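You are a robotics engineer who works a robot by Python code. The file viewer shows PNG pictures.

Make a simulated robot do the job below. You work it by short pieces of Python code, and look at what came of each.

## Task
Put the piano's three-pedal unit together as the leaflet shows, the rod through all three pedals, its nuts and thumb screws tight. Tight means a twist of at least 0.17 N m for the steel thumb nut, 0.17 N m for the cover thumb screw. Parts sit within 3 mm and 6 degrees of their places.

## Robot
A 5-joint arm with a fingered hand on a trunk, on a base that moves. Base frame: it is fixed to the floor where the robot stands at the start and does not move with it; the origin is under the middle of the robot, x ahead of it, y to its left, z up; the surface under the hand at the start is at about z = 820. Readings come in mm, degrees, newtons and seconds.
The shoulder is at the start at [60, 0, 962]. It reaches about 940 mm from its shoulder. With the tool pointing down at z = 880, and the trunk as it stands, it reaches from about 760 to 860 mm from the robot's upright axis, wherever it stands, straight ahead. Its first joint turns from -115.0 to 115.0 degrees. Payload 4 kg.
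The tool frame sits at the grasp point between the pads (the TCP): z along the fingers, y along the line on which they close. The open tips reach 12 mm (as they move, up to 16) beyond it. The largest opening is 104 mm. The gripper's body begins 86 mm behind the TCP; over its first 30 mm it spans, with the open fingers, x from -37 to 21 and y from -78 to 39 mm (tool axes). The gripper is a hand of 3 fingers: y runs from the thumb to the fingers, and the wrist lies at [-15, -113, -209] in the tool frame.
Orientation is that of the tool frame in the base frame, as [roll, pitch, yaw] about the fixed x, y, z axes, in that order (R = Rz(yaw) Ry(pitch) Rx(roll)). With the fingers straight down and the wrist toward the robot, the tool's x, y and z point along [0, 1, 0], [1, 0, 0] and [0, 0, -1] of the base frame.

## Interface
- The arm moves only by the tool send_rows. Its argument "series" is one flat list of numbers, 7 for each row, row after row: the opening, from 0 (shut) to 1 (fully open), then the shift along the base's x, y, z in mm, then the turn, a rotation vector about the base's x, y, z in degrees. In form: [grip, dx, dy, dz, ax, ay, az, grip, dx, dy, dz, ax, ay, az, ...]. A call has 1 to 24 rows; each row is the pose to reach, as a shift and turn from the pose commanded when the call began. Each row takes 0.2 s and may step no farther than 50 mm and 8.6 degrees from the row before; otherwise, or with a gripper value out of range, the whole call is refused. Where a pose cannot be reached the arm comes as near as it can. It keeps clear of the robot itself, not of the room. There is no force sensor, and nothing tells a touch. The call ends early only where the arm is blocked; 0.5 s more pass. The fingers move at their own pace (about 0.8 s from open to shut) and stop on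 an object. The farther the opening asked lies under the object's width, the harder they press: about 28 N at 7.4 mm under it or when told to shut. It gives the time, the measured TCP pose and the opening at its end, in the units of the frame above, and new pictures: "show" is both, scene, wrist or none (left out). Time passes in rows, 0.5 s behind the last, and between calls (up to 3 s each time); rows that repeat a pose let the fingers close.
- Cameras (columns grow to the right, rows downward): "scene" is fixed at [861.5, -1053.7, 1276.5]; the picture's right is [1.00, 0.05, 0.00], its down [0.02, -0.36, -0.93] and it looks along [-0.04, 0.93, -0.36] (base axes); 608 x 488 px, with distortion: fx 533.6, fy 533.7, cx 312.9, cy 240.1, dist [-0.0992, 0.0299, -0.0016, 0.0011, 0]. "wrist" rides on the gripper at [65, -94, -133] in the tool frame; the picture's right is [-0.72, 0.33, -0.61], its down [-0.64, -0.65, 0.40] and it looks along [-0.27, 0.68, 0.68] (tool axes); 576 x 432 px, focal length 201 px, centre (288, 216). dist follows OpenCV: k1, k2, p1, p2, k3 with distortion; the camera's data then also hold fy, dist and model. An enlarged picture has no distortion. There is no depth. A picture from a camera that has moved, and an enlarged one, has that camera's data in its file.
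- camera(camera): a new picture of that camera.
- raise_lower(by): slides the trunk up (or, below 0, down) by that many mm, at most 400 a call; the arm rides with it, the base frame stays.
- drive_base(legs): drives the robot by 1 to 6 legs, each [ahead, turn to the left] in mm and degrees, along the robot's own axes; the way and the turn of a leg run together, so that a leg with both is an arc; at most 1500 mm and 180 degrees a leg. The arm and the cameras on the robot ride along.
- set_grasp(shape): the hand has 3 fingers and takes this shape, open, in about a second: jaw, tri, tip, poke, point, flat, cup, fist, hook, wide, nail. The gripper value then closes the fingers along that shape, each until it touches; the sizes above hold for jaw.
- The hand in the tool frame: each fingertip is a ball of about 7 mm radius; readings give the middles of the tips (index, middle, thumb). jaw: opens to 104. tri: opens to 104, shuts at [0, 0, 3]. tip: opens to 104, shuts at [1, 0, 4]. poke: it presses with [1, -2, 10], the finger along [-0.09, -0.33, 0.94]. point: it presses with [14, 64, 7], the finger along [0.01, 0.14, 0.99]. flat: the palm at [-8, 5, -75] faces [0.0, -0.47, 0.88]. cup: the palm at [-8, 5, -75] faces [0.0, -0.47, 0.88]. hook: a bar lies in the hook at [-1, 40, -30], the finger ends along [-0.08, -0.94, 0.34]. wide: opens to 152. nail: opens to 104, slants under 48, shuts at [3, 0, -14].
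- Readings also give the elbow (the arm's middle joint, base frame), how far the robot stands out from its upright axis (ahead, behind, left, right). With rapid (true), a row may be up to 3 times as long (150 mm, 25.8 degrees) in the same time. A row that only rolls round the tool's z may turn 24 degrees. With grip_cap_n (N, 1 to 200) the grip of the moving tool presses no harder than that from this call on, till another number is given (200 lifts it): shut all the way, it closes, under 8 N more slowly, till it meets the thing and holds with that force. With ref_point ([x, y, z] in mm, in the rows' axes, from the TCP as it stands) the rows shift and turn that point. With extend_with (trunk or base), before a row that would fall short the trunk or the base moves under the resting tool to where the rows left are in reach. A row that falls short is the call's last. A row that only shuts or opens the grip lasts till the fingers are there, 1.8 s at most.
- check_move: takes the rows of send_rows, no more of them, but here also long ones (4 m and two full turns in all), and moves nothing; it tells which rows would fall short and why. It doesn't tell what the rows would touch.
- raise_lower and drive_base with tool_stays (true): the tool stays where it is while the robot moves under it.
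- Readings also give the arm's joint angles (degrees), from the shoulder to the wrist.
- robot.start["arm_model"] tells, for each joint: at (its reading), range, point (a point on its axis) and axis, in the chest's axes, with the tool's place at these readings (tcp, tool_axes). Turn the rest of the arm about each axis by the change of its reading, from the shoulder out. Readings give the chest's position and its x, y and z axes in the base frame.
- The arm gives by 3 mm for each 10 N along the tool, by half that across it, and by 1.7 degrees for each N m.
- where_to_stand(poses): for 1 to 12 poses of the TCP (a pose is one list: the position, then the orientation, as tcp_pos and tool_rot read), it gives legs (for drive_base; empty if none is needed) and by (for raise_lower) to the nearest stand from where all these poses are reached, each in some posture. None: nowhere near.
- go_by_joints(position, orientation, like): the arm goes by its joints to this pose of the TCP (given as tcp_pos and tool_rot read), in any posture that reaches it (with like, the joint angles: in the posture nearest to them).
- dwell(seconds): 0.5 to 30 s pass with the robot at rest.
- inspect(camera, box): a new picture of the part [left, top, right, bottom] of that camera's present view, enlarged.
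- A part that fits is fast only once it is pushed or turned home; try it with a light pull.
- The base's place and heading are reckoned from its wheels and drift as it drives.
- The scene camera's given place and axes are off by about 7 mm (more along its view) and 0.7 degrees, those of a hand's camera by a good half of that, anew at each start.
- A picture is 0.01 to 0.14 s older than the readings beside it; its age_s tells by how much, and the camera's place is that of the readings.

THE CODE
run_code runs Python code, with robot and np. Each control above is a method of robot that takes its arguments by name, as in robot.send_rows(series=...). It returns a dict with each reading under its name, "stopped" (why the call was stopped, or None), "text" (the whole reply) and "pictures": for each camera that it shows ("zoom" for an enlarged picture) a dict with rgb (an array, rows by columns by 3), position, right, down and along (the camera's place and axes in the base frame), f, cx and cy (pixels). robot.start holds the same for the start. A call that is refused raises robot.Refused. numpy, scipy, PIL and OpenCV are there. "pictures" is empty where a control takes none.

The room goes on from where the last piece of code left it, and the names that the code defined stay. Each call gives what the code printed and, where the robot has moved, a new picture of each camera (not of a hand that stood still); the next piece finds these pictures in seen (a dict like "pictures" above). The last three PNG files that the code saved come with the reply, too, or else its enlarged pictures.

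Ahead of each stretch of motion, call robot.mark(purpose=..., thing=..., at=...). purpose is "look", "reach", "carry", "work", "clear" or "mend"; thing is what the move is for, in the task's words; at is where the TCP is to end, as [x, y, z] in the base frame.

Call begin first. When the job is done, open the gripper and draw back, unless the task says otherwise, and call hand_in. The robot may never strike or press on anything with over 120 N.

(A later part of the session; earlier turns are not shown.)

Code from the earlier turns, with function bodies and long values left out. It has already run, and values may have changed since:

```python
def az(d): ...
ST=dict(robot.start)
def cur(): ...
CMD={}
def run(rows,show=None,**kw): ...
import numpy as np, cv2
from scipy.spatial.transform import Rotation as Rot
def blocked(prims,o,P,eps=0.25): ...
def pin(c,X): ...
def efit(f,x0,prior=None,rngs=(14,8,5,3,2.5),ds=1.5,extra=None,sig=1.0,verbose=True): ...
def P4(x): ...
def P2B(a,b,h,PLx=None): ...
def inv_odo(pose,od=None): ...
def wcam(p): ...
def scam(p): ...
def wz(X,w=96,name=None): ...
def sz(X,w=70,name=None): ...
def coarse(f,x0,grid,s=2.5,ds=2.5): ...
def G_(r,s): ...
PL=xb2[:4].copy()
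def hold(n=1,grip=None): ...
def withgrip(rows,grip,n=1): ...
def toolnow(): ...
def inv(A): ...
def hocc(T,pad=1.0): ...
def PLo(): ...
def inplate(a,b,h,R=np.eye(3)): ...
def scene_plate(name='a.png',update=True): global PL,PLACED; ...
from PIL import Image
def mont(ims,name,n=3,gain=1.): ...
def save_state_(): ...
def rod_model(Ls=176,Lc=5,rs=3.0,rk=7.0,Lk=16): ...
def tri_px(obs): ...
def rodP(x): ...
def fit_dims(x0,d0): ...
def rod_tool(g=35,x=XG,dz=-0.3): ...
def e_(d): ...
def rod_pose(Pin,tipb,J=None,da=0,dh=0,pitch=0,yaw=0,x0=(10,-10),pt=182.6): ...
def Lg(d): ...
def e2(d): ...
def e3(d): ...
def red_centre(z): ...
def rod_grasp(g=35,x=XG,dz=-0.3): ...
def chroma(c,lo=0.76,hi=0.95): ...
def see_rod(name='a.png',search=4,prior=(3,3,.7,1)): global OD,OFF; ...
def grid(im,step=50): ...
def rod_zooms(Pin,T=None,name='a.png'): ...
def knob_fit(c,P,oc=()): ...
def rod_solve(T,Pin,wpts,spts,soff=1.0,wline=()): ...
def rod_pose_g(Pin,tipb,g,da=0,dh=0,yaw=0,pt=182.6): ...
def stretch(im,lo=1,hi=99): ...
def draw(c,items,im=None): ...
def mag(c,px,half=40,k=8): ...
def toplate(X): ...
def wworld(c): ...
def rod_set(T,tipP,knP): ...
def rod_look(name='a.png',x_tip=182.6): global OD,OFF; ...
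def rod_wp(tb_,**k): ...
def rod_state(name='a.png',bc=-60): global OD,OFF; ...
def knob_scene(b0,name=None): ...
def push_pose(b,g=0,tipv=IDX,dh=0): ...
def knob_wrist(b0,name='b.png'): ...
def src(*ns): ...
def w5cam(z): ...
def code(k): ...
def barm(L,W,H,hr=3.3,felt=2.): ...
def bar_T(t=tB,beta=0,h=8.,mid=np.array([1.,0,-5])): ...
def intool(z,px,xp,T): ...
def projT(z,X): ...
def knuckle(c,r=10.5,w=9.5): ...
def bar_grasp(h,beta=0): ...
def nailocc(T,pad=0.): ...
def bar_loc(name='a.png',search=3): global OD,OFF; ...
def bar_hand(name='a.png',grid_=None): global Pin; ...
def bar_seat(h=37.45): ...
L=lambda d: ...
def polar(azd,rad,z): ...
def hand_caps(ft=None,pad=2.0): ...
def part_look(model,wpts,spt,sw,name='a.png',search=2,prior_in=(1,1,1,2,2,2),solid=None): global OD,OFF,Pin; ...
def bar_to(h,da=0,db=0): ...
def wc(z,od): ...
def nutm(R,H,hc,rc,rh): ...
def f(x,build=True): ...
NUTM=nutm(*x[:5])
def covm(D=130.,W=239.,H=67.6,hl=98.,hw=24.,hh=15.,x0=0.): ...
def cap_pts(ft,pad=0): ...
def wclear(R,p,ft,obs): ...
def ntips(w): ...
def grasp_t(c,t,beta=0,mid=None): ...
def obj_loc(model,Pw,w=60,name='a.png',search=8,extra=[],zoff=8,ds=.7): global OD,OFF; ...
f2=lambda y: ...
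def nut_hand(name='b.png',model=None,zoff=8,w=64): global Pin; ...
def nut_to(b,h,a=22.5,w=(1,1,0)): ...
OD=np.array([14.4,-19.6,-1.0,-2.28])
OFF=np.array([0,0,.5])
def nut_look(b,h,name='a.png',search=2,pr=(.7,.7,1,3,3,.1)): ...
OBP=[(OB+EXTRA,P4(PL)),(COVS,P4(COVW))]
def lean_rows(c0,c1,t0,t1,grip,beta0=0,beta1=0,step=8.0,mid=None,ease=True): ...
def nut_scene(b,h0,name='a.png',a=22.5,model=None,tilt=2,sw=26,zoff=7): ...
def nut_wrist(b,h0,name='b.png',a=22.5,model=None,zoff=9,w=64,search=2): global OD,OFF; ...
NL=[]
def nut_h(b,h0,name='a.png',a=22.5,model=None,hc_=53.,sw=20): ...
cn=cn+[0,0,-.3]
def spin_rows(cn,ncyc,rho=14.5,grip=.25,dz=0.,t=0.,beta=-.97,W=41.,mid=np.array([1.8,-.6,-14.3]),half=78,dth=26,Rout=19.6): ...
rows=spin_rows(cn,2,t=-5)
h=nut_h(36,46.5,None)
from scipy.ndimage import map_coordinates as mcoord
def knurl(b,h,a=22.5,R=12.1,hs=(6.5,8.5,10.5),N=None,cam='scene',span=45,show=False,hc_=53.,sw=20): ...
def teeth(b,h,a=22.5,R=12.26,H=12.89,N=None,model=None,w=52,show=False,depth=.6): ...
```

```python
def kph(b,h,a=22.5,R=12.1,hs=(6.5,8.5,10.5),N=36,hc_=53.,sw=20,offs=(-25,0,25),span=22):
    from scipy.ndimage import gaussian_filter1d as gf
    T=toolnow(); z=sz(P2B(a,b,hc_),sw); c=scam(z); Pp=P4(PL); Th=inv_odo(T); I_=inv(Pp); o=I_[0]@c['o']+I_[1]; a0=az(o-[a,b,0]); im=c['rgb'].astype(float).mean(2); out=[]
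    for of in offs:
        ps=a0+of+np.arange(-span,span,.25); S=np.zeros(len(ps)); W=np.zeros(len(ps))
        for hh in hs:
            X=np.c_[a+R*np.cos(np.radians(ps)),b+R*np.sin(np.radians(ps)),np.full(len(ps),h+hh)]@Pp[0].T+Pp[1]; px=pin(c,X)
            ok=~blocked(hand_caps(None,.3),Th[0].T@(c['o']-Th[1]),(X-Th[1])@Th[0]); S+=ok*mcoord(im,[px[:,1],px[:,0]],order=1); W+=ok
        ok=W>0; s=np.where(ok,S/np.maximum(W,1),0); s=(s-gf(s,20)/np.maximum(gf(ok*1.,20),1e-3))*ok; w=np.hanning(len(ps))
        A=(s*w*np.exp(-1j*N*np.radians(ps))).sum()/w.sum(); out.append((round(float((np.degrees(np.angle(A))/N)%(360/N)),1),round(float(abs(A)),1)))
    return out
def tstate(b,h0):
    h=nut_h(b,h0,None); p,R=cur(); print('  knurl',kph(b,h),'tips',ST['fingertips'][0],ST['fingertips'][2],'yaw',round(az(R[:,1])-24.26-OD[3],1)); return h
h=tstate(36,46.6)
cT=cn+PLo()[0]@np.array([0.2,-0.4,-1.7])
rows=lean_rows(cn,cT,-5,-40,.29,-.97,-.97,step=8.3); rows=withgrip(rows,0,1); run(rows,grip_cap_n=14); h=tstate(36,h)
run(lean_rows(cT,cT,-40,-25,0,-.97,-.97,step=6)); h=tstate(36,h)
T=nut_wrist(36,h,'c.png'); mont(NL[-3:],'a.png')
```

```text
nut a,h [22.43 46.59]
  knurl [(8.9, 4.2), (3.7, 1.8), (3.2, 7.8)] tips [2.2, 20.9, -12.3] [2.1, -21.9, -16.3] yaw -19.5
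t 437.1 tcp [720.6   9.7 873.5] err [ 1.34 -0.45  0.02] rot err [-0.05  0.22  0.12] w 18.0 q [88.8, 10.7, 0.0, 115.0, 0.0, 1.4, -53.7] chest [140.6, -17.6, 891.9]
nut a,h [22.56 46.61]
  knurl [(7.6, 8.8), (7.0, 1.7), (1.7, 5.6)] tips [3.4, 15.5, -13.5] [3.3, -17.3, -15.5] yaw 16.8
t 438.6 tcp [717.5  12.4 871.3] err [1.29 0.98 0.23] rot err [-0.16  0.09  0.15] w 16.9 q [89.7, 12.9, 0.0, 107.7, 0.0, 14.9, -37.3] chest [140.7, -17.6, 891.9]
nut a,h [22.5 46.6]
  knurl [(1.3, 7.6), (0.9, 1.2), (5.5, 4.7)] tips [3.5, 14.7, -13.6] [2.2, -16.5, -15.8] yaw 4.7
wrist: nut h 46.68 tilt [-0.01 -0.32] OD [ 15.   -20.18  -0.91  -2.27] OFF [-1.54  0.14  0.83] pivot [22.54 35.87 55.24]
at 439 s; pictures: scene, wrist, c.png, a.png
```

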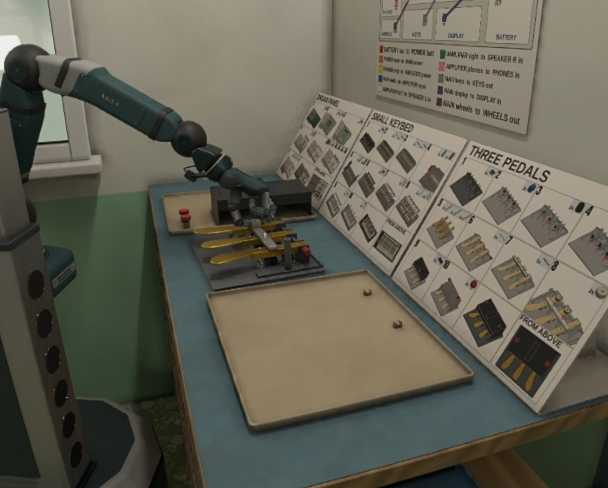

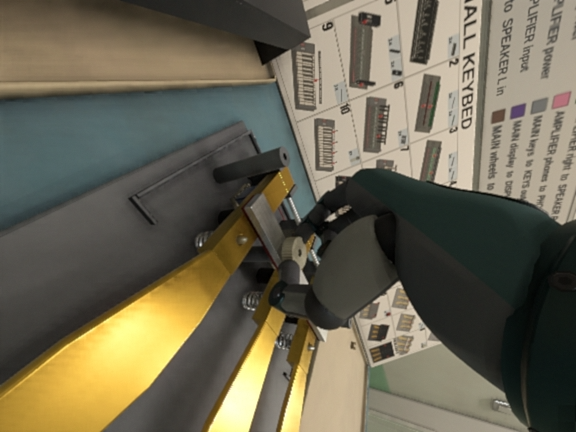

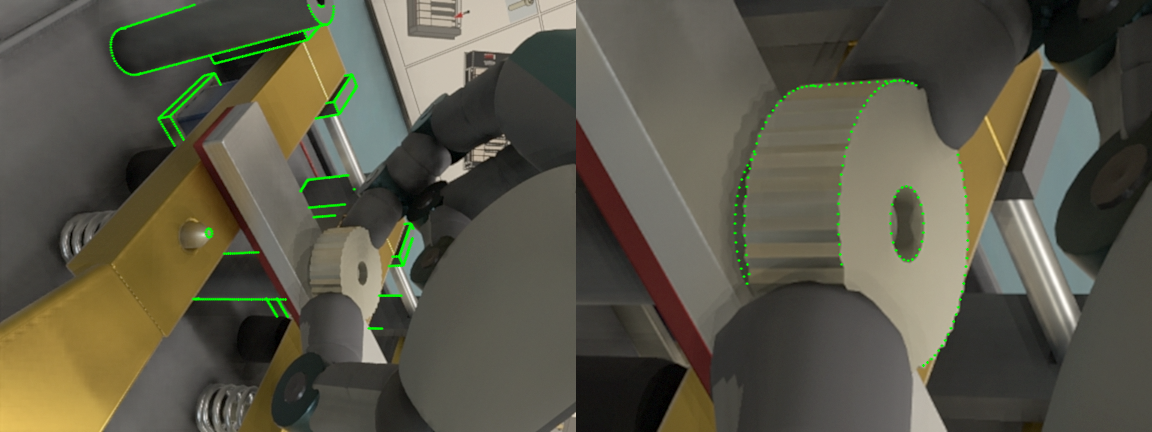

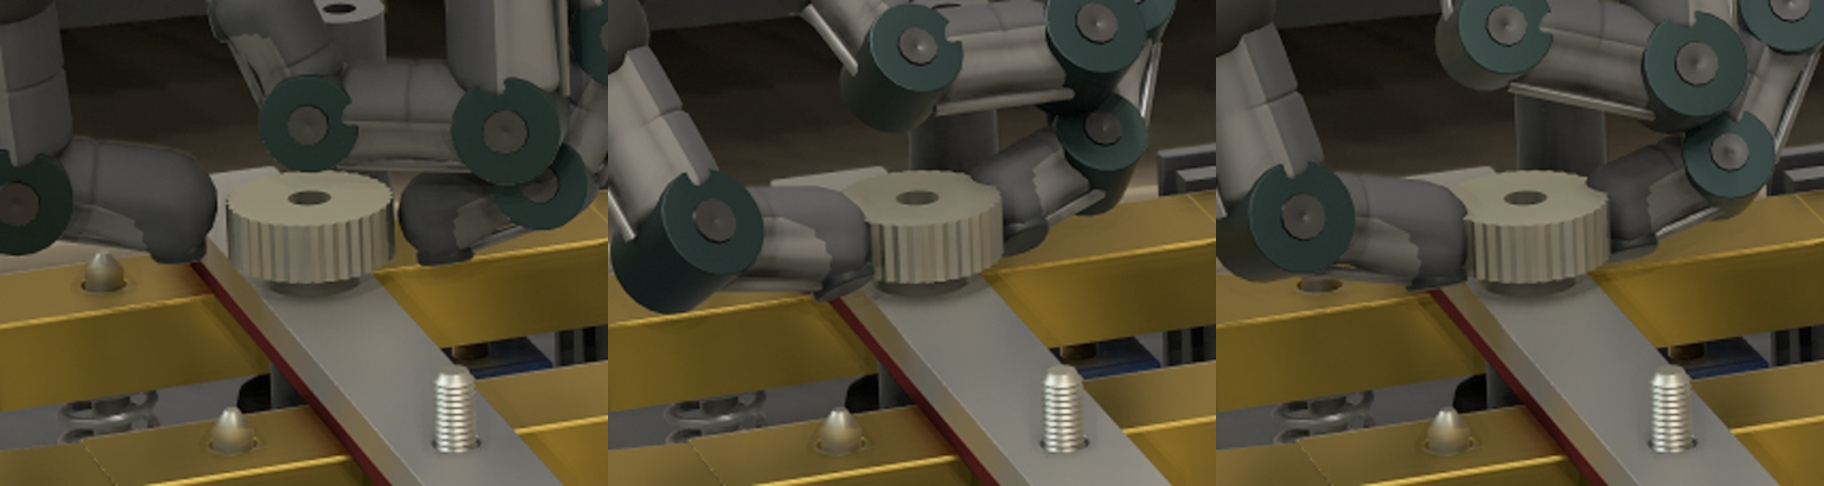

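```python
run(lean_rows(cT,cT,-25,-18,0,-.97,-.97,step=6,ease=False)); h=tstate(36,h)
run(lean_rows(cT,cT,-18,-5,0,-.97,-.97,step=6,ease=False)); h=tstate(36,h)
mont(NL[-3:],'a.png')
```

```text
t 439.4 tcp [715.6  14.3 870.1] err [ 0.76  1.9  -0.13] rot err [-0.01  0.02  0.02] w 16.6 q [90.2, 13.9, 0.0, 105.2, 0.0, 19.4, -27.8] chest [140.8, -17.8, 891.9]
nut a,h [22.48 46.58]
  knurl [(8.0, 6.3), (9.6, 0.1), (2.2, 6.0)] tips [3.5, 14.7, -13.6] [2.2, -16.5, -15.8] yaw -2.8
t 440.7 tcp [714.1  15.  869. ] err [ 1.07  0.08 -0.19] rot err [ 0.2  -0.02 -0.12] w 16.5 q [91.2, 14.9, 0.0, 103.0, 0.0, 23.8, -8.0] chest [140.6, -17.9, 891.9]
nut a,h [22.45 46.55]
  knurl [(9.7, 3.3), (4.7, 2.0), (4.1, 6.6)] tips [3.5, 14.7, -13.6] [2.2, -16.5, -15.8] yaw -19.4
at 441 s; pictures: scene, wrist, a.png
```

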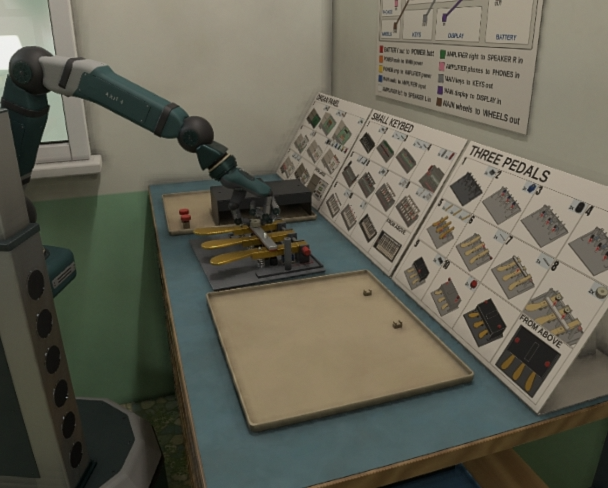

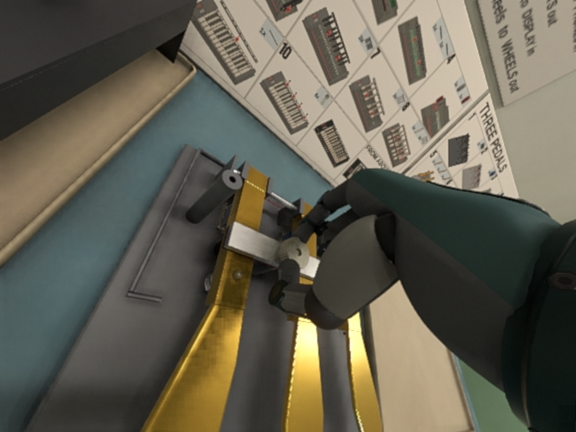

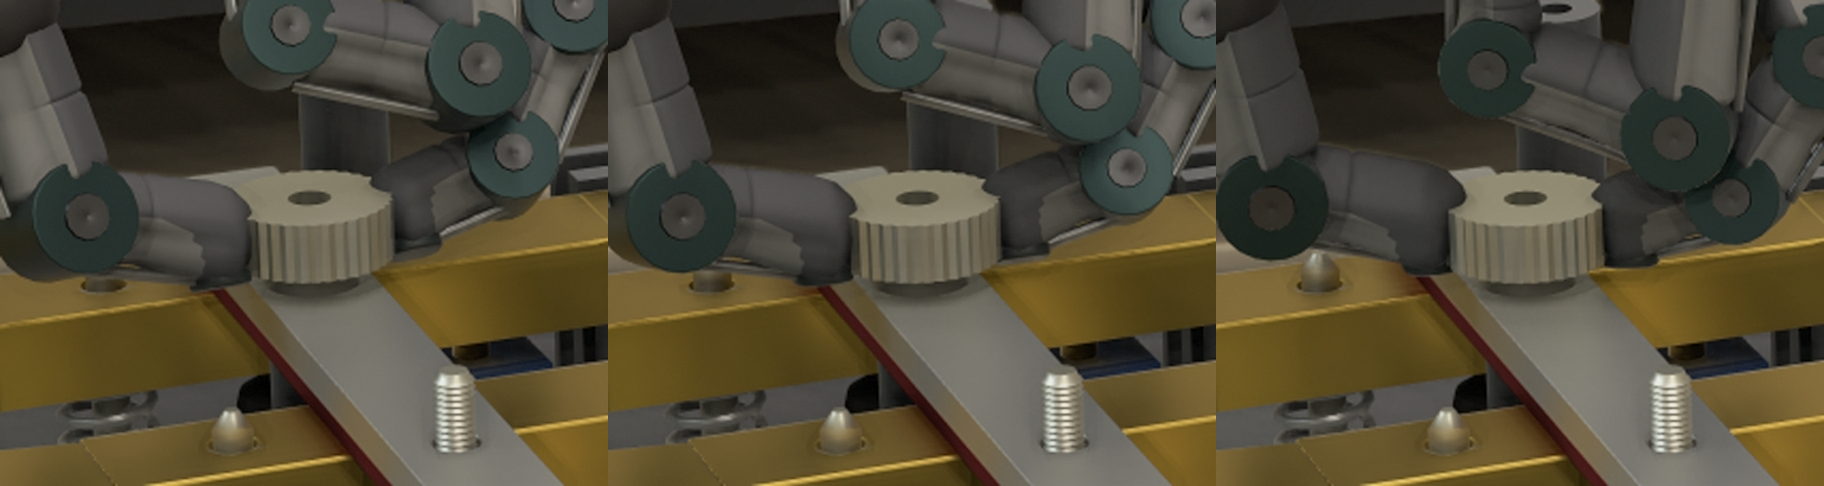

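```python
run(lean_rows(cT,cT,-5,1,0,-.97,-.97,step=6,ease=False)); h=tstate(36,h); print(teeth(36,h,N=36))
run(lean_rows(cT,cT,1,7,0,-.97,-.97,step=6,ease=False)); h=tstate(36,h); print(teeth(36,h,N=36,show=True))
mont(NL[-3:],'a.png')
```

```text
t 441.6 tcp [713.4  16.4 869.3] err [0.66 0.1  0.35] rot err [ 0.18 -0.25 -0.11] w 16.5 q [91.8, 14.7, 0.0, 103.5, 0.0, 23.5, 1.7] chest [140.5, -17.8, 891.9]
nut a,h [22.47 46.53]
  knurl [(6.6, 3.4), (0.9, 2.3), (0.8, 6.2)] tips [3.5, 14.7, -13.6] [2.8, -17.1, -15.0] yaw -27.6
(9.7, 0.047)
t 442.3 tcp [713.4  17.6 868.8] err [ 0.54 -0.08 -0.06] rot err [-0.05 -0.22 -0.01] w 16.3 q [92.1, 14.3, 0.0, 104.7, 0.0, 22.4, 11.3] chest [140.6, -17.8, 891.8]
nut a,h [22.44 46.51]
  knurl [(1.8, 2.3), (6.3, 2.5), (6.0, 7.3)] tips [3.5, 14.7, -13.6] [1.6, -16.3, -15.4] yaw -35.6
(4.7, 0.04)
at 442 s; pictures: scene, wrist, a.png
```

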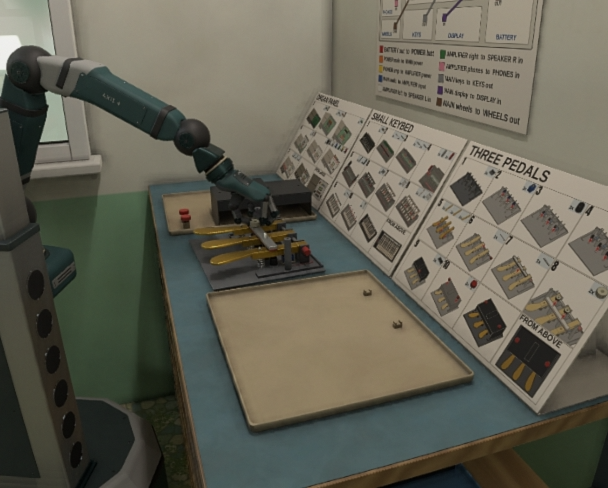

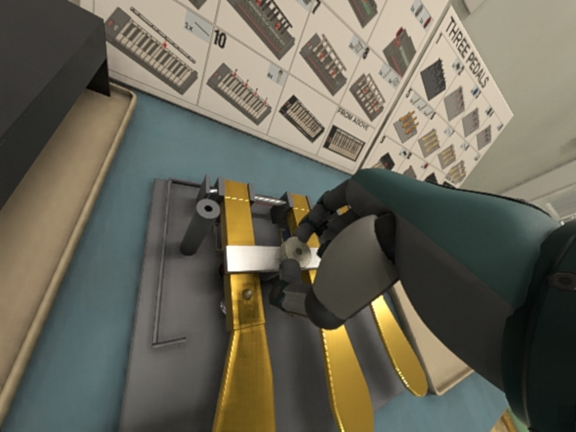

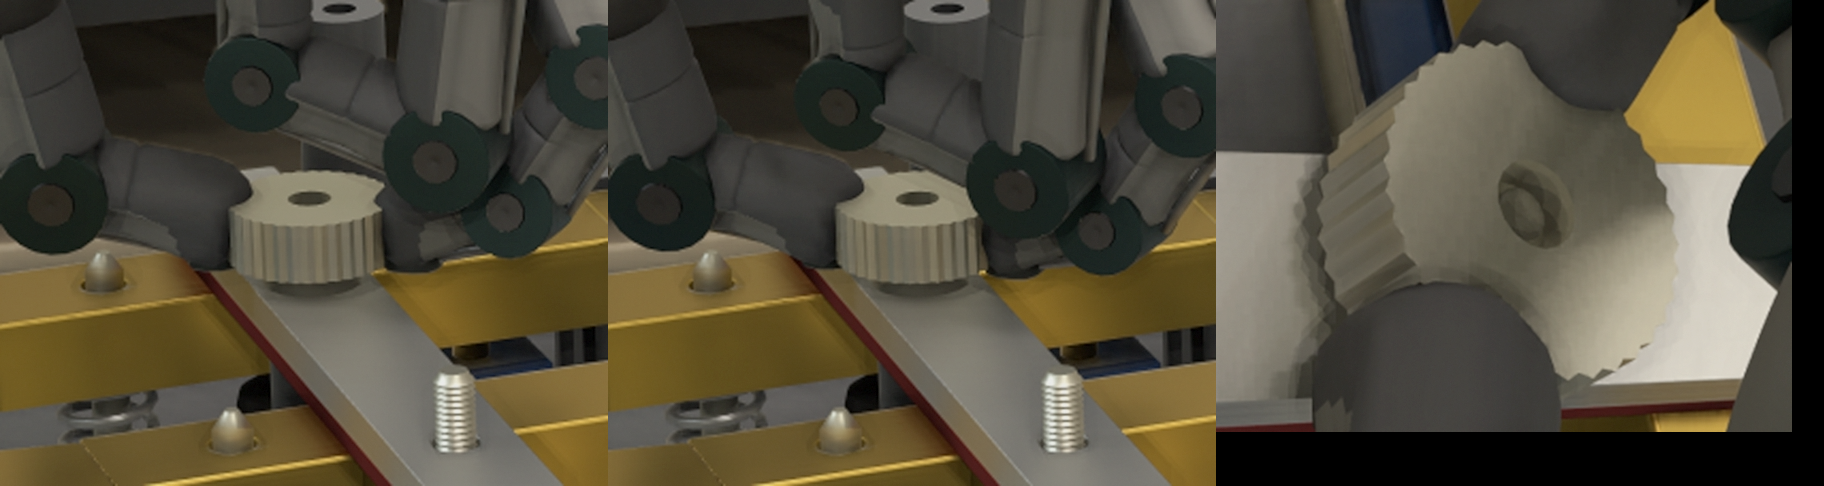

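```python
def wstate(b,h): p,R=cur(); print('  teeth',teeth(b,h,N=36,show=True),'tips',ST['fingertips'][0],ST['fingertips'][2],'yaw',round(az(R[:,1])-24.26-OD[3],1),'yaw err',round(np.degrees(Rot.from_matrix(R@CMD['R'].T).as_rotvec())[2],2))
run(lean_rows(cT,cT+[0,0,.3],7,21,0,-.97,-.97,step=7,ease=False)); wstate(36,46.5)
run(lean_rows(cT+[0,0,.3],cT+[0,0,.5],21,29,0,-.97,-.97,step=6,ease=False)); wstate(36,46.5)
mont(NL[-3:],'a.png')
```

```text
t 443.5 tcp [716.2  21.3 869.4] err [ 1.69  0.83 -0.18] rot err [ 0.15 -0.15  0.02] w 16.1 q [92.8, 12.3, 0.0, 110.2, 0.0, 14.7, 32.1] chest [140.6, -17.6, 891.9]
  teeth (7.2, 0.055) tips [3.5, 14.7, -13.6] [1.6, -16.3, -15.4] yaw -52.3 yaw err 0.02
t 444.4 tcp [716.7  23.2 868.8] err [ 0.72  1.55 -1.59] rot err [ 0.19  0.08 -0.03] w 16.1 q [92.9, 11.1, 0.0, 114.2, 0.0, 8.3, 42.1] chest [140.9, -17.9, 891.9]
  teeth (1.6, 0.072) tips [3.3, 14.8, -13.0] [0.8, -16.2, -15.1] yaw -59.8 yaw err -0.03
at 444 s; pictures: scene, wrist, a.png
```

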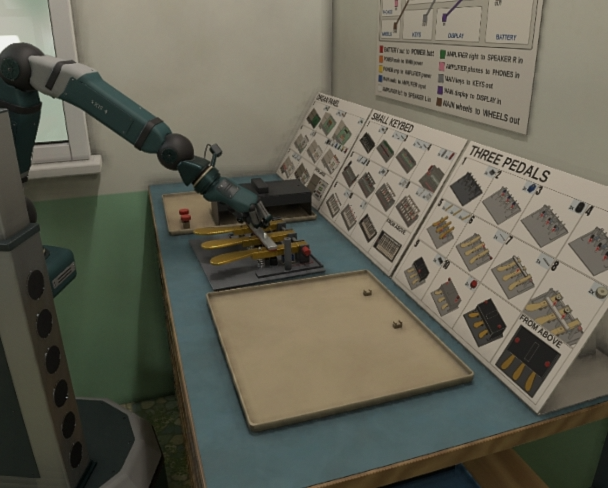

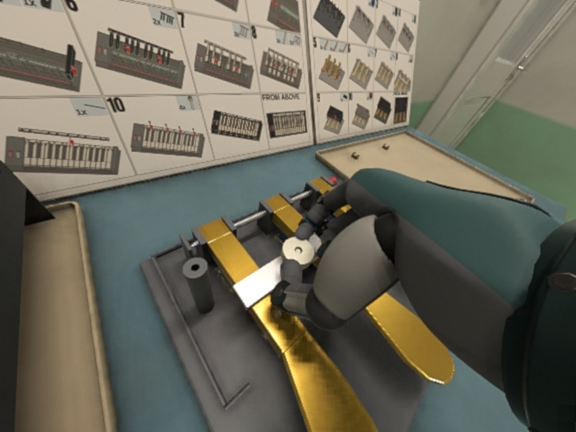

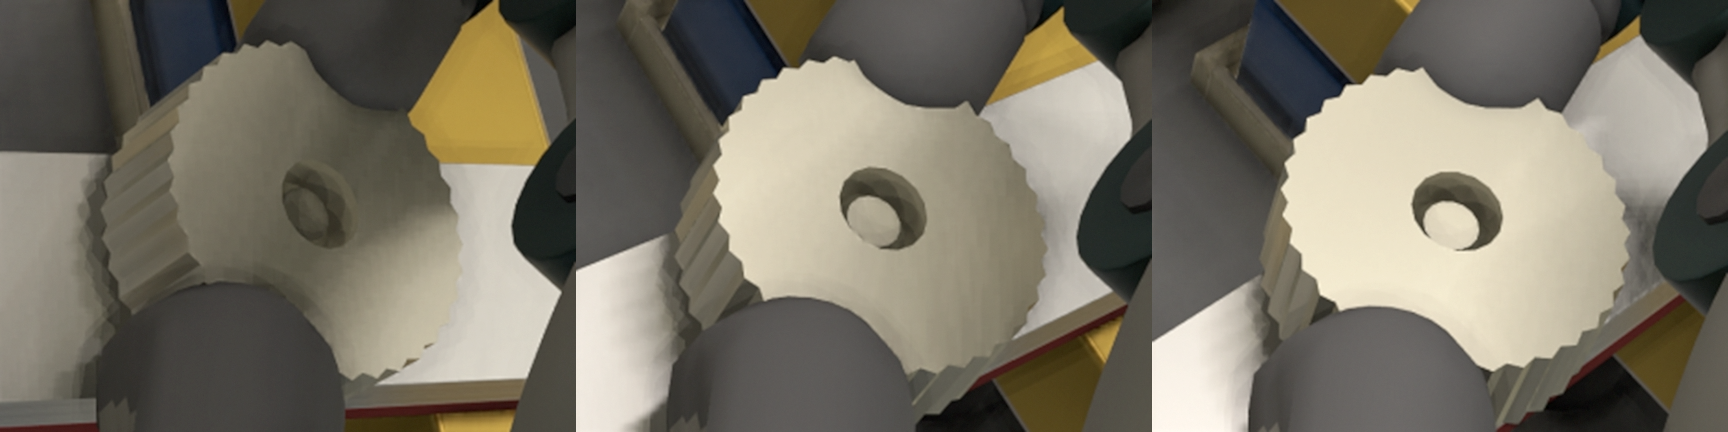

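```python
rows=hold(1,.29)+lean_rows(cT+[0,0,.5],cT,29,-40,.29,-.97,-.97,step=8.4); rows=withgrip(rows,0,1); run(rows,grip_cap_n=20); h=tstate(36,46.5)
run(lean_rows(cT,cT,-40,-30,0,-.97,-.97,step=7,ease=False)); h=tstate(36,h)
run(lean_rows(cT,cT,-30,-12,0,-.97,-.97,step=7,ease=False)); h=tstate(36,h)
run(lean_rows(cT,cT,-12,-6,0,-.97,-.97,step=7,ease=False)); h=tstate(36,h)
mont(NL[-4:],'a.png',n=2)
```

```text
t 449.9 tcp [720.2  10.1 874.8] err [ 0.94 -0.06  1.32] rot err [ 0.03 -0.21  0.02] w 16.6 q [88.7, 10.5, 0.0, 115.0, 0.0, 1.3, -53.5] chest [140.5, -17.8, 891.9]
nut a,h [22.56 46.46]
  knurl [(9.9, 9.1), (8.7, 1.0), (4.1, 5.9)] tips [4.4, 14.8, -13.0] [3.0, -17.2, -15.6] yaw 16.8
t 450.7 tcp [717.6  10.6 873.1] err [ 0.36 -0.29  1.31] rot err [ 0.12 -0.21  0.16] w 16.4 q [89.2, 12.0, 0.0, 110.2, 0.0, 10.5, -43.1] chest [140.4, -18.1, 891.9]
nut a,h [22.56 46.47]
  knurl [(9.7, 8.9), (8.6, 0.9), (4.0, 5.9)] tips [4.1, 15.1, -13.3] [1.7, -17.0, -14.3] yaw 9.4
t 451.9 tcp [716.   15.3 870.4] err [2.16 1.84 0.74] rot err [ 0.04 -0.2   0.27] w 16.3 q [90.6, 14.5, 0.0, 103.9, 0.0, 21.8, -19.1] chest [140.7, -17.7, 891.9]
nut a,h [22.52 46.47]
  knurl [(2.3, 6.0), (6.7, 0.7), (6.5, 5.0)] tips [5.3, 14.7, -14.1] [1.5, -17.4, -14.9] yaw -9.7
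t 452.6 tcp [713.4  15.3 869.6] err [0.29 0.6  0.36] rot err [ 0.01 -0.22  0.17] w 16.2 q [91.1, 14.8, 0.0, 103.1, 0.0, 23.5, -9.7] chest [140.8, -17.7, 891.9]
nut a,h [22.44 46.46]
  knurl [(8.7, 5.0), (3.4, 1.0), (2.9, 6.4)] tips [5.3, 14.7, -14.1] [1.7, -17.3, -14.9] yaw -17.8
at 453 s; pictures: scene, wrist, a.png
```

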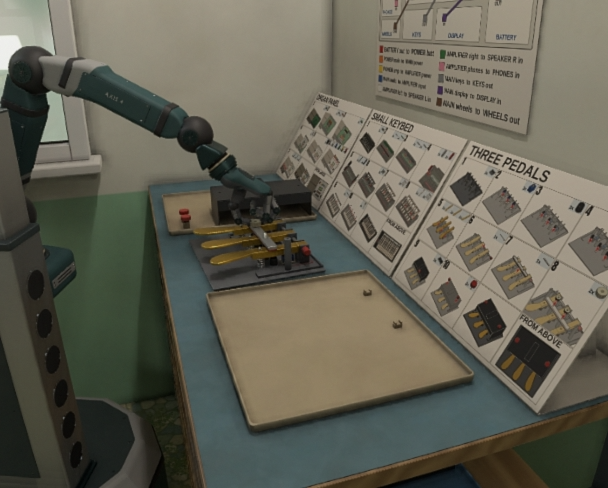

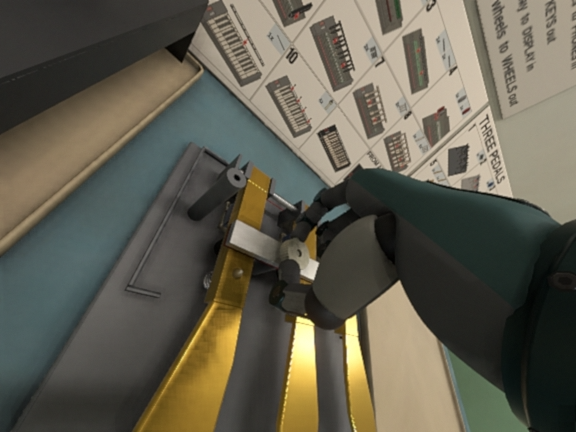

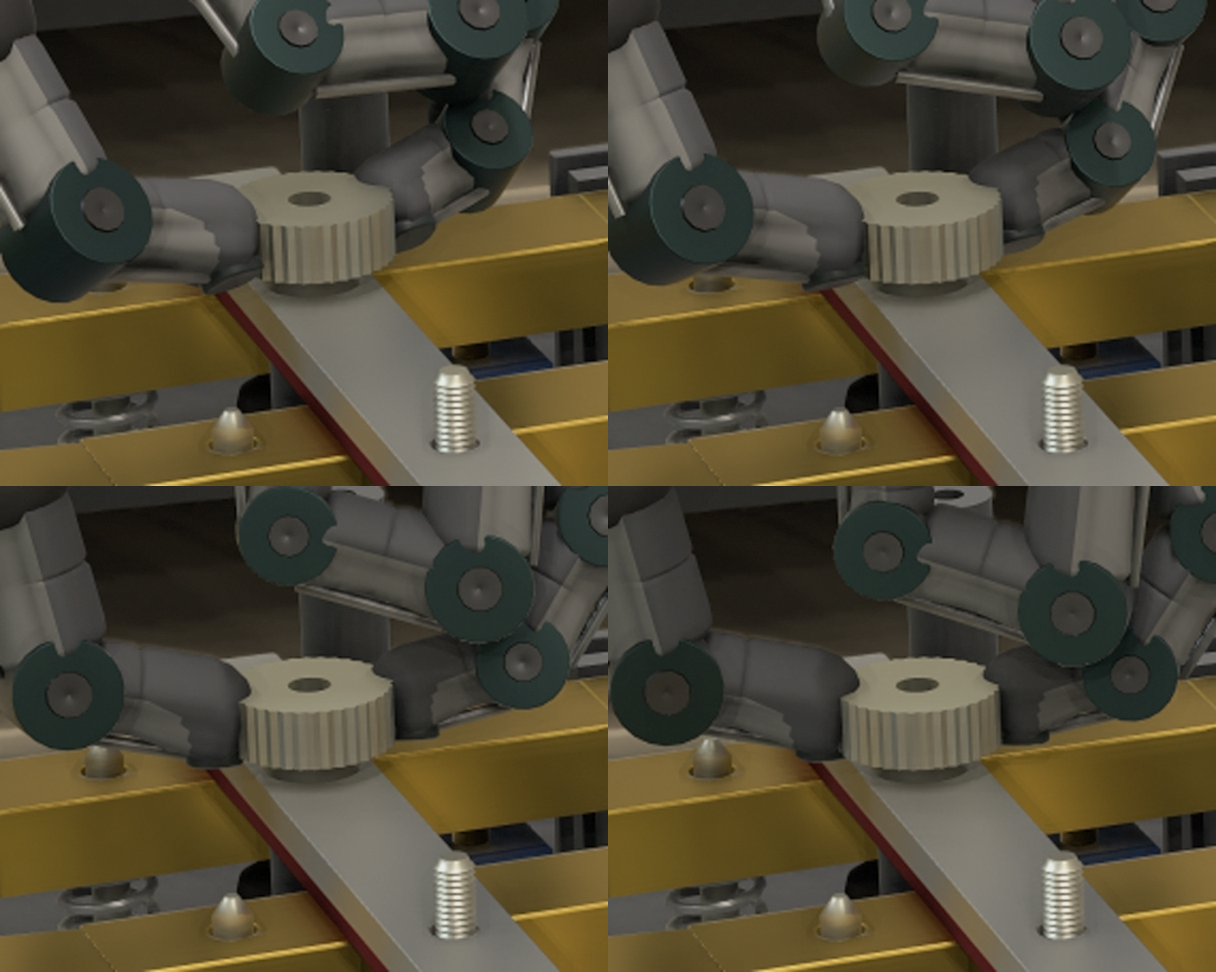

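```python
wstate(36,46.46)
run(lean_rows(cT,cT,-6,0,0,-.97,-.97,step=7,ease=False)); h=tstate(36,h); wstate(36,46.46)
run(lean_rows(cT,cT,0,6,0,-.97,-.97,step=7,ease=False)); h=tstate(36,h); wstate(36,46.46)
run(lean_rows(cT,cT+[0,0,.2],6,13,0,-.97,-.97,step=7,ease=False)); wstate(36,46.46)
mont(NL[-4:],'a.png',n=2)
```

```text
teeth (2.7, 0.064) tips [5.3, 14.7, -14.1] [1.7, -17.3, -14.9] yaw -17.8 yaw err 0.17
t 453.3 tcp [712.9  15.8 869.1] err [ 0.14 -0.26  0.13] rot err [-0.12 -0.32  0.26] w 16.2 q [91.6, 14.7, 0.0, 103.3, 0.0, 23.7, 0.0] chest [140.7, -17.8, 891.9]
nut a,h [22.41 46.45]
  knurl [(5.1, 2.6), (9.9, 2.4), (9.4, 6.5)] tips [5.3, 14.7, -14.1] [1.7, -17.3, -14.9] yaw -25.9
  teeth (9.4, 0.041) tips [5.3, 14.7, -14.1] [1.7, -17.3, -14.9] yaw -25.9 yaw err 0.26
t 454.0 tcp [714.3  17.6 868.6] err [ 1.49  0.15 -0.26] rot err [-0.26 -0.27  0.37] w 16.2 q [92.0, 14.3, 0.0, 104.4, 0.0, 22.6, 9.3] chest [140.7, -18.0, 891.9]
nut a,h [22.38 46.43]
  knurl [(0.1, 2.8), (4.9, 3.3), (4.4, 6.7)] tips [5.3, 14.7, -14.1] [2.4, -16.7, -15.0] yaw -33.9
  teeth (4.2, 0.055) tips [5.3, 14.7, -14.1] [2.4, -16.7, -15.0] yaw -33.9 yaw err 0.37
t 454.8 tcp [714.2  18.8 870.2] err [ 0.84 -0.18  1.06] rot err [-0.33 -0.3   0.25] w 16.2 q [92.5, 13.4, 0.0, 106.7, 0.0, 19.7, 20.1] chest [140.7, -17.8, 891.9]
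  teeth (8.8, 0.042) tips [6.3, 15.6, -13.4] [1.9, -17.0, -16.1] yaw -43.0 yaw err 0.25
at 455 s; pictures: scene, wrist, a.png
```

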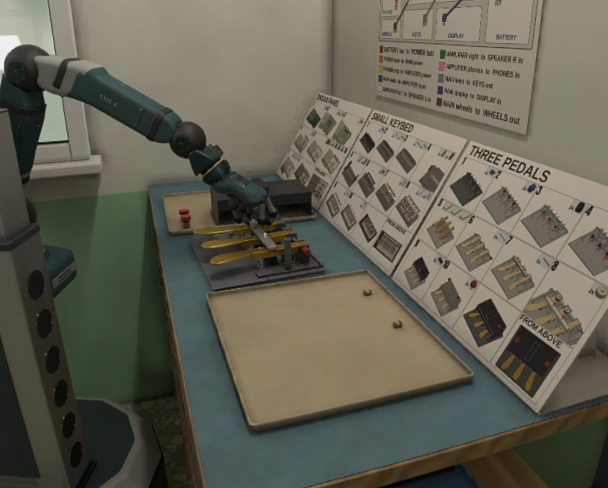

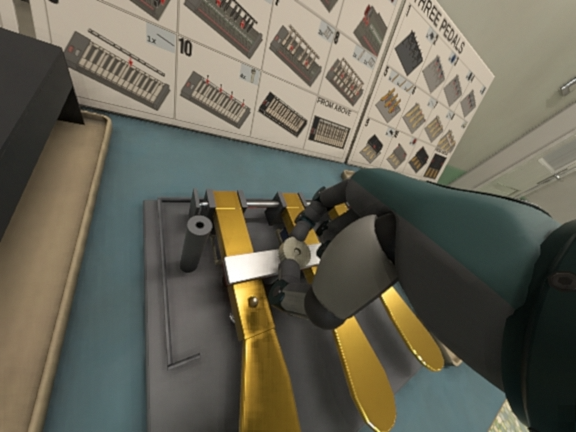

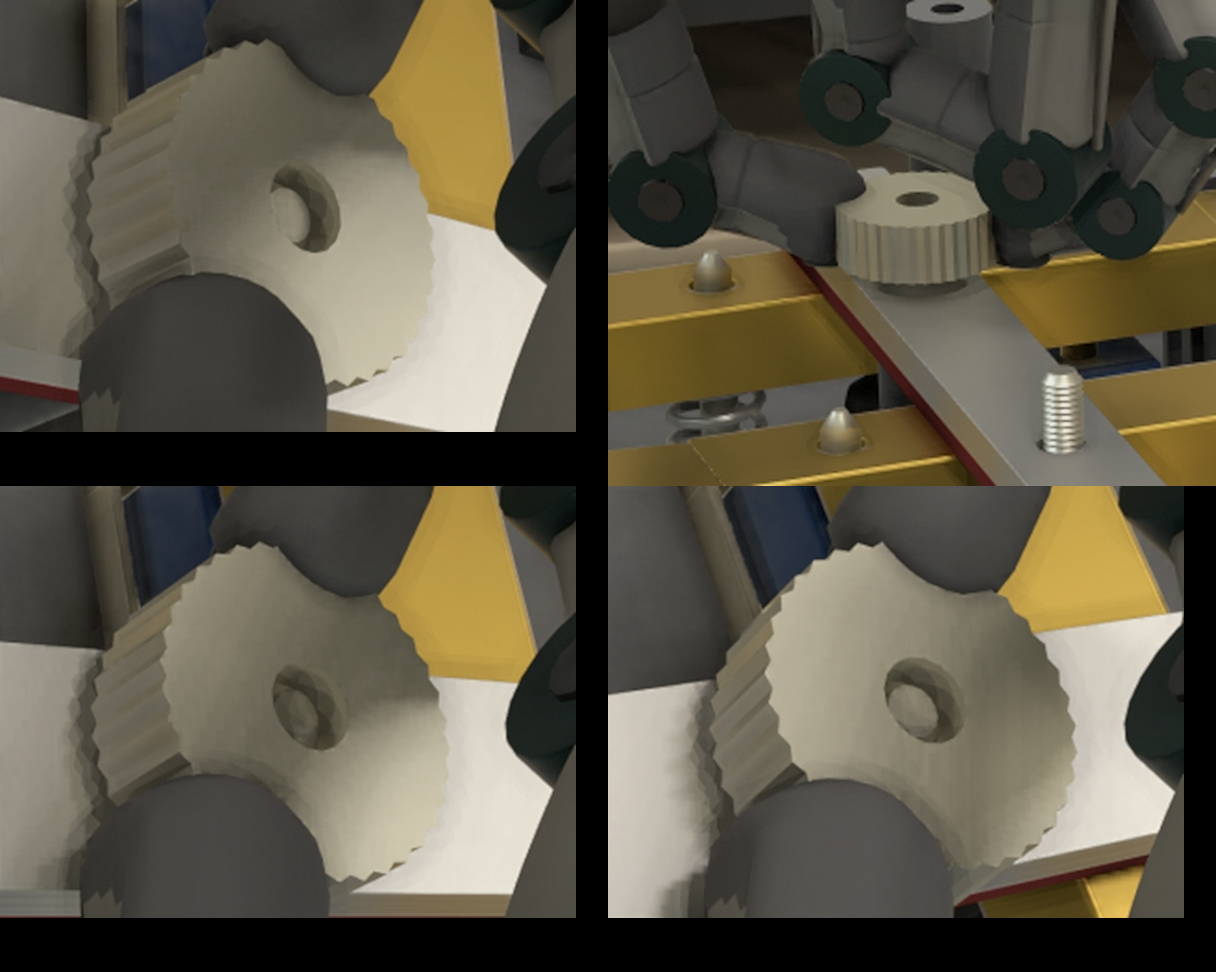

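```python
run(lean_rows(cT+[0,0,.2],cT+[0,0,.35],13,21,0,-.97,-.97,step=7,ease=False)); wstate(36,46.43)
run(lean_rows(cT+[0,0,.35],cT+[0,0,.5],21,30,0,-.97,-.97,step=7,ease=False)); wstate(36,46.43)
mont(NL[-2:],'a.png',n=2); x=scene_plate('b.png',update=False)
```

```text
t 455.5 tcp [715.3  20.9 870.1] err [0.79 0.43 0.47] rot err [-0.42 -0.15  0.51] w 16.3 q [92.7, 12.1, 0.0, 110.3, 0.0, 14.7, 31.5] chest [140.8, -18.0, 891.8]
  teeth (9.8, 0.069) tips [5.2, 16.9, -12.9] [1.9, -15.5, -15.4] yaw -51.8 yaw err 0.51
t 456.4 tcp [717.6  24.3 869.7] err [ 1.42  2.52 -0.79] rot err [-0.17 -0.06  0.34] w 13.4 q [92.9, 11.0, 0.0, 114.5, 0.0, 7.3, 42.9] chest [141.0, -16.8, 891.6]
  teeth (10.0, 0.056) tips [4.6, 13.7, -13.5] [7.0, -15.5, -15.8] yaw -60.2 yaw err 0.34
fit [(458, 0.44), (647, 0.34)] sd [0.03 0.15 0.05 0.02]
plate [685.22  -6.15 828.1   24.25] [-0.12  0.04  0.01 -0.  ]
at 456 s; pictures: scene, wrist, a.png, b.png
```

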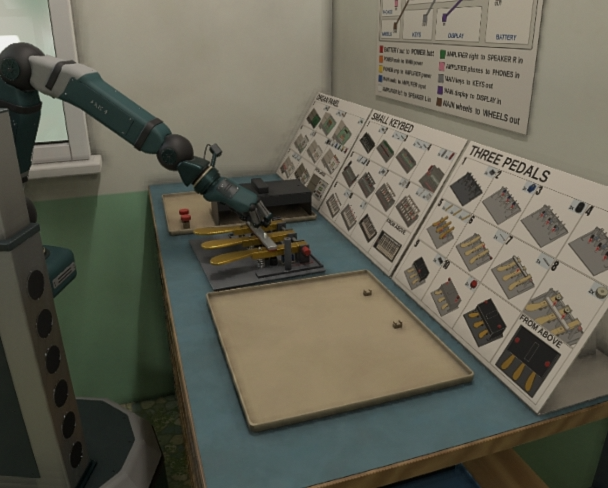

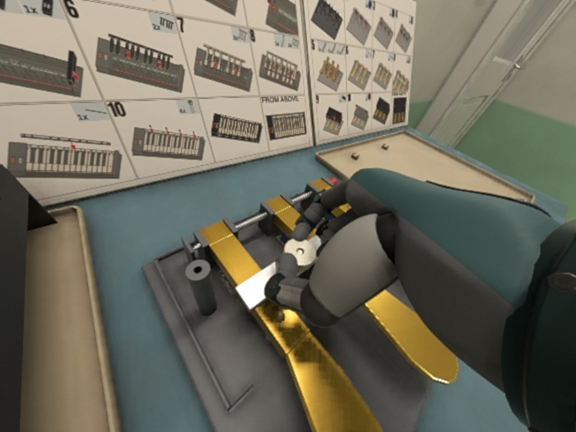

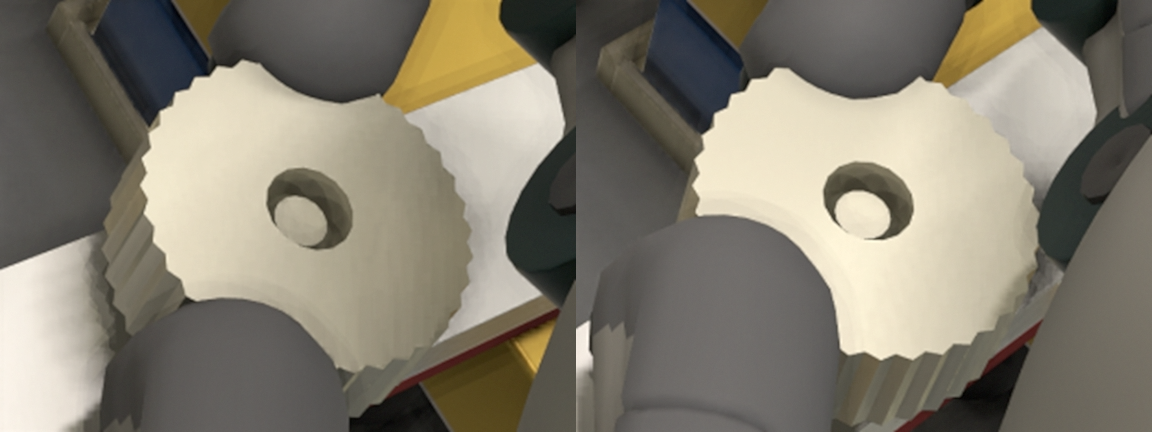

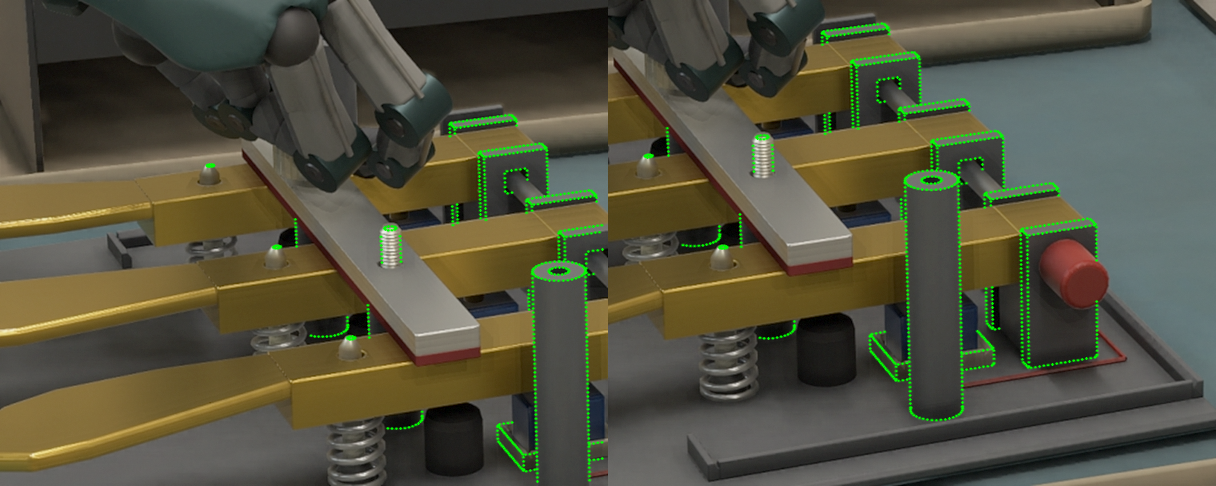

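```python
cU=cT+[0,0,-.4]
rows=hold(1,.29)+lean_rows(cT+[0,0,.5],cU,30,-22,.29,-.97,-.97,step=8.0); run(rows); h=tstate(36,46.43)
run(hold(1,0),grip_cap_n=28); h=tstate(36,h)
run(lean_rows(cU,cU,-22,-8,0,-.97,-.97,step=6,ease=False)); h=tstate(36,h)
run(lean_rows(cU,cU,-8,-2,0,-.97,-.97,step=6,ease=False)); h=tstate(36,h)
mont(NL[-4:],'a.png',n=2)
```

```text
t 459.9 tcp [715.1  12.1 870.9] err [-0.49  0.3   0.61] rot err [0.07 0.08 0.08] w 30.1 q [89.8, 13.4, 0.0, 106.6, 0.0, 17.0, -33.1] chest [140.5, -17.3, 891.6]
nut a,h [22.42 46.53]
  knurl [(7.9, 7.0), (8.1, 0.5), (2.1, 6.2)] tips [2.3, 22.7, -13.9] [1.3, -22.8, -14.9] yaw 1.6
t 461.4 tcp [716.7  12.4 869.8] err [ 1.11  0.6  -0.49] rot err [ 0.24 -0.05 -0.05] w 17.0 q [89.8, 13.3, 0.0, 106.6, 0.0, 17.0, -33.0] chest [139.5, -17.5, 892.2]
nut a,h [22.47 46.42]
  knurl [(7.9, 6.7), (8.0, 0.6), (2.1, 6.1)] tips [2.6, 15.6, -13.4] [2.0, -16.5, -15.6] yaw 1.5
t 462.6 tcp [715.6  15.6 870.5] err [2.28 1.33 1.54] rot err [-0.03 -0.62  0.3 ] w 15.9 q [90.8, 14.6, 0.0, 103.5, 0.0, 22.5, -13.0] chest [139.5, -17.7, 892.2]
nut a,h [22.46 46.42]
  knurl [(2.1, 5.7), (6.8, 0.8), (6.2, 5.6)] tips [2.6, 15.6, -13.4] [0.0, -17.7, -15.3] yaw -15.0
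t 463.4 tcp [714.7  17.2 869.7] err [1.87 1.6  1.05] rot err [-0.01 -0.53  0.15] w 16.0 q [91.3, 14.8, 0.0, 103.3, 0.0, 23.4, -3.1] chest [139.5, -18.0, 892.2]
nut a,h [22.48 46.41]
  knurl [(6.2, 4.5), (0.9, 1.8), (0.4, 5.9)] tips [2.6, 15.6, -13.4] [0.0, -17.7, -15.3] yaw -23.2
at 463 s; pictures: scene, wrist, a.png
```

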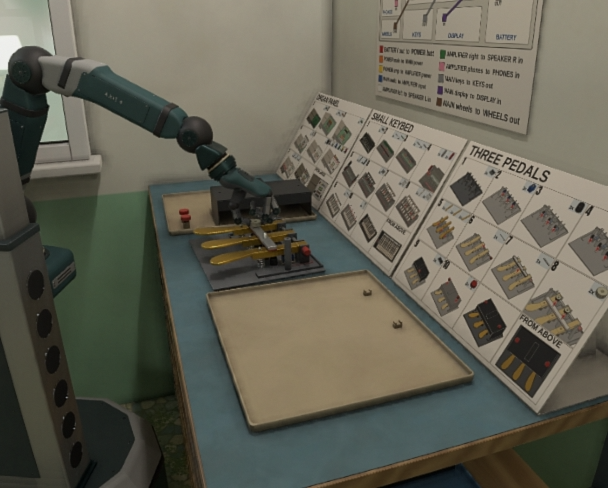

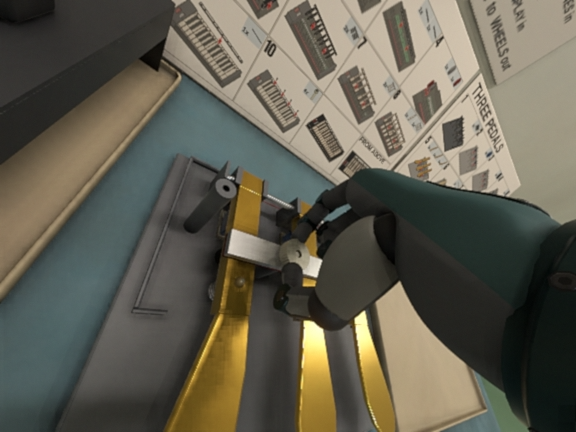

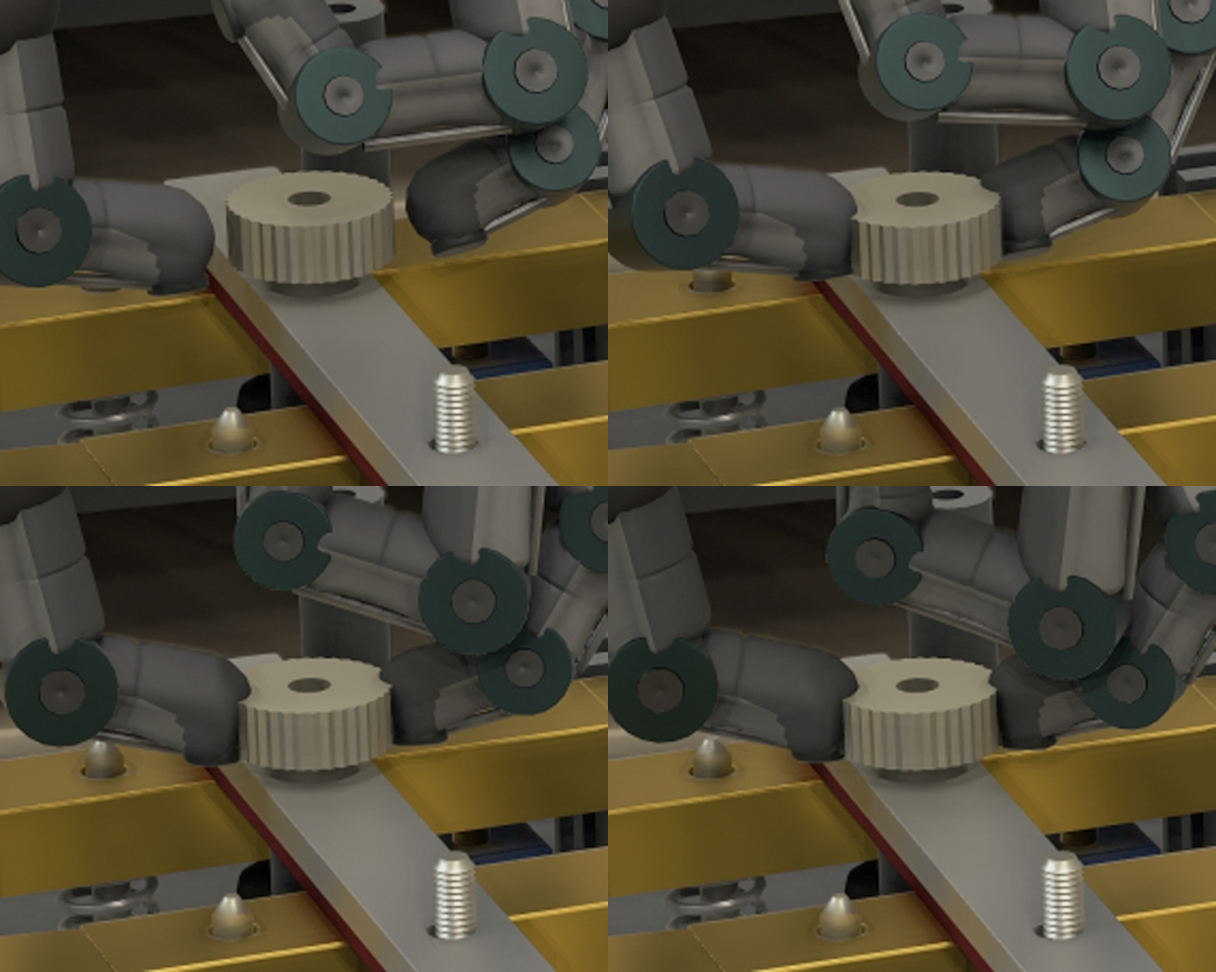

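```python
wstate(36,46.41)
run(lean_rows(cU,cU,-2,4,0,-.97,-.97,step=6,ease=False)); h=tstate(36,h); wstate(36,46.41)
run(lean_rows(cU,cU,4,11,0,-.97,-.97,step=6,ease=False)); wstate(36,46.41)
run(lean_rows(cU,cU+[0,0,.2],11,18,0,-.97,-.97,step=6,ease=False)); wstate(36,46.41)
mont(NL[-4:],'a.png',n=2)
```

```text
teeth (9.1, 0.034) tips [2.6, 15.6, -13.4] [0.0, -17.7, -15.3] yaw -23.2 yaw err 0.15
t 464.2 tcp [714.9  20.3 870.4] err [2.15 3.31 1.92] rot err [-0.49 -0.55  0.48] w 15.9 q [91.9, 14.5, 0.0, 104.0, 0.0, 22.9, 6.1] chest [140.7, -16.8, 890.7]
nut a,h [22.37 46.41]
  knurl [(5.7, 2.2), (0.3, 2.1), (10.0, 5.6)] tips [2.6, 15.6, -13.4] [3.7, -15.7, -14.9] yaw -31.1
  teeth (8.5, 0.049) tips [2.6, 15.6, -13.4] [3.7, -15.7, -14.9] yaw -31.1 yaw err 0.48
t 464.9 tcp [714.2  18.5 868.9] err [ 1.04 -0.06  0.41] rot err [0.03 0.08 0.23] w 15.5 q [92.4, 13.9, 0.0, 105.7, 0.0, 21.2, 17.4] chest [140.5, -17.0, 893.0]
  teeth (8.8, 0.054) tips [3.1, 13.5, -13.8] [4.0, -16.4, -15.1] yaw -40.7 yaw err 0.23
t 465.6 tcp [715.   21.2 868.5] err [ 0.97  1.25 -0.42] rot err [0.01 0.02 0.07] w 14.3 q [92.6, 12.8, 0.0, 108.7, 0.0, 17.1, 27.8] chest [140.7, -17.2, 893.0]
  teeth (8.4, 0.072) tips [3.1, 15.6, -14.0] [1.0, -15.3, -15.1] yaw -49.1 yaw err 0.07
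at 466 s; pictures: scene, wrist, a.png
```

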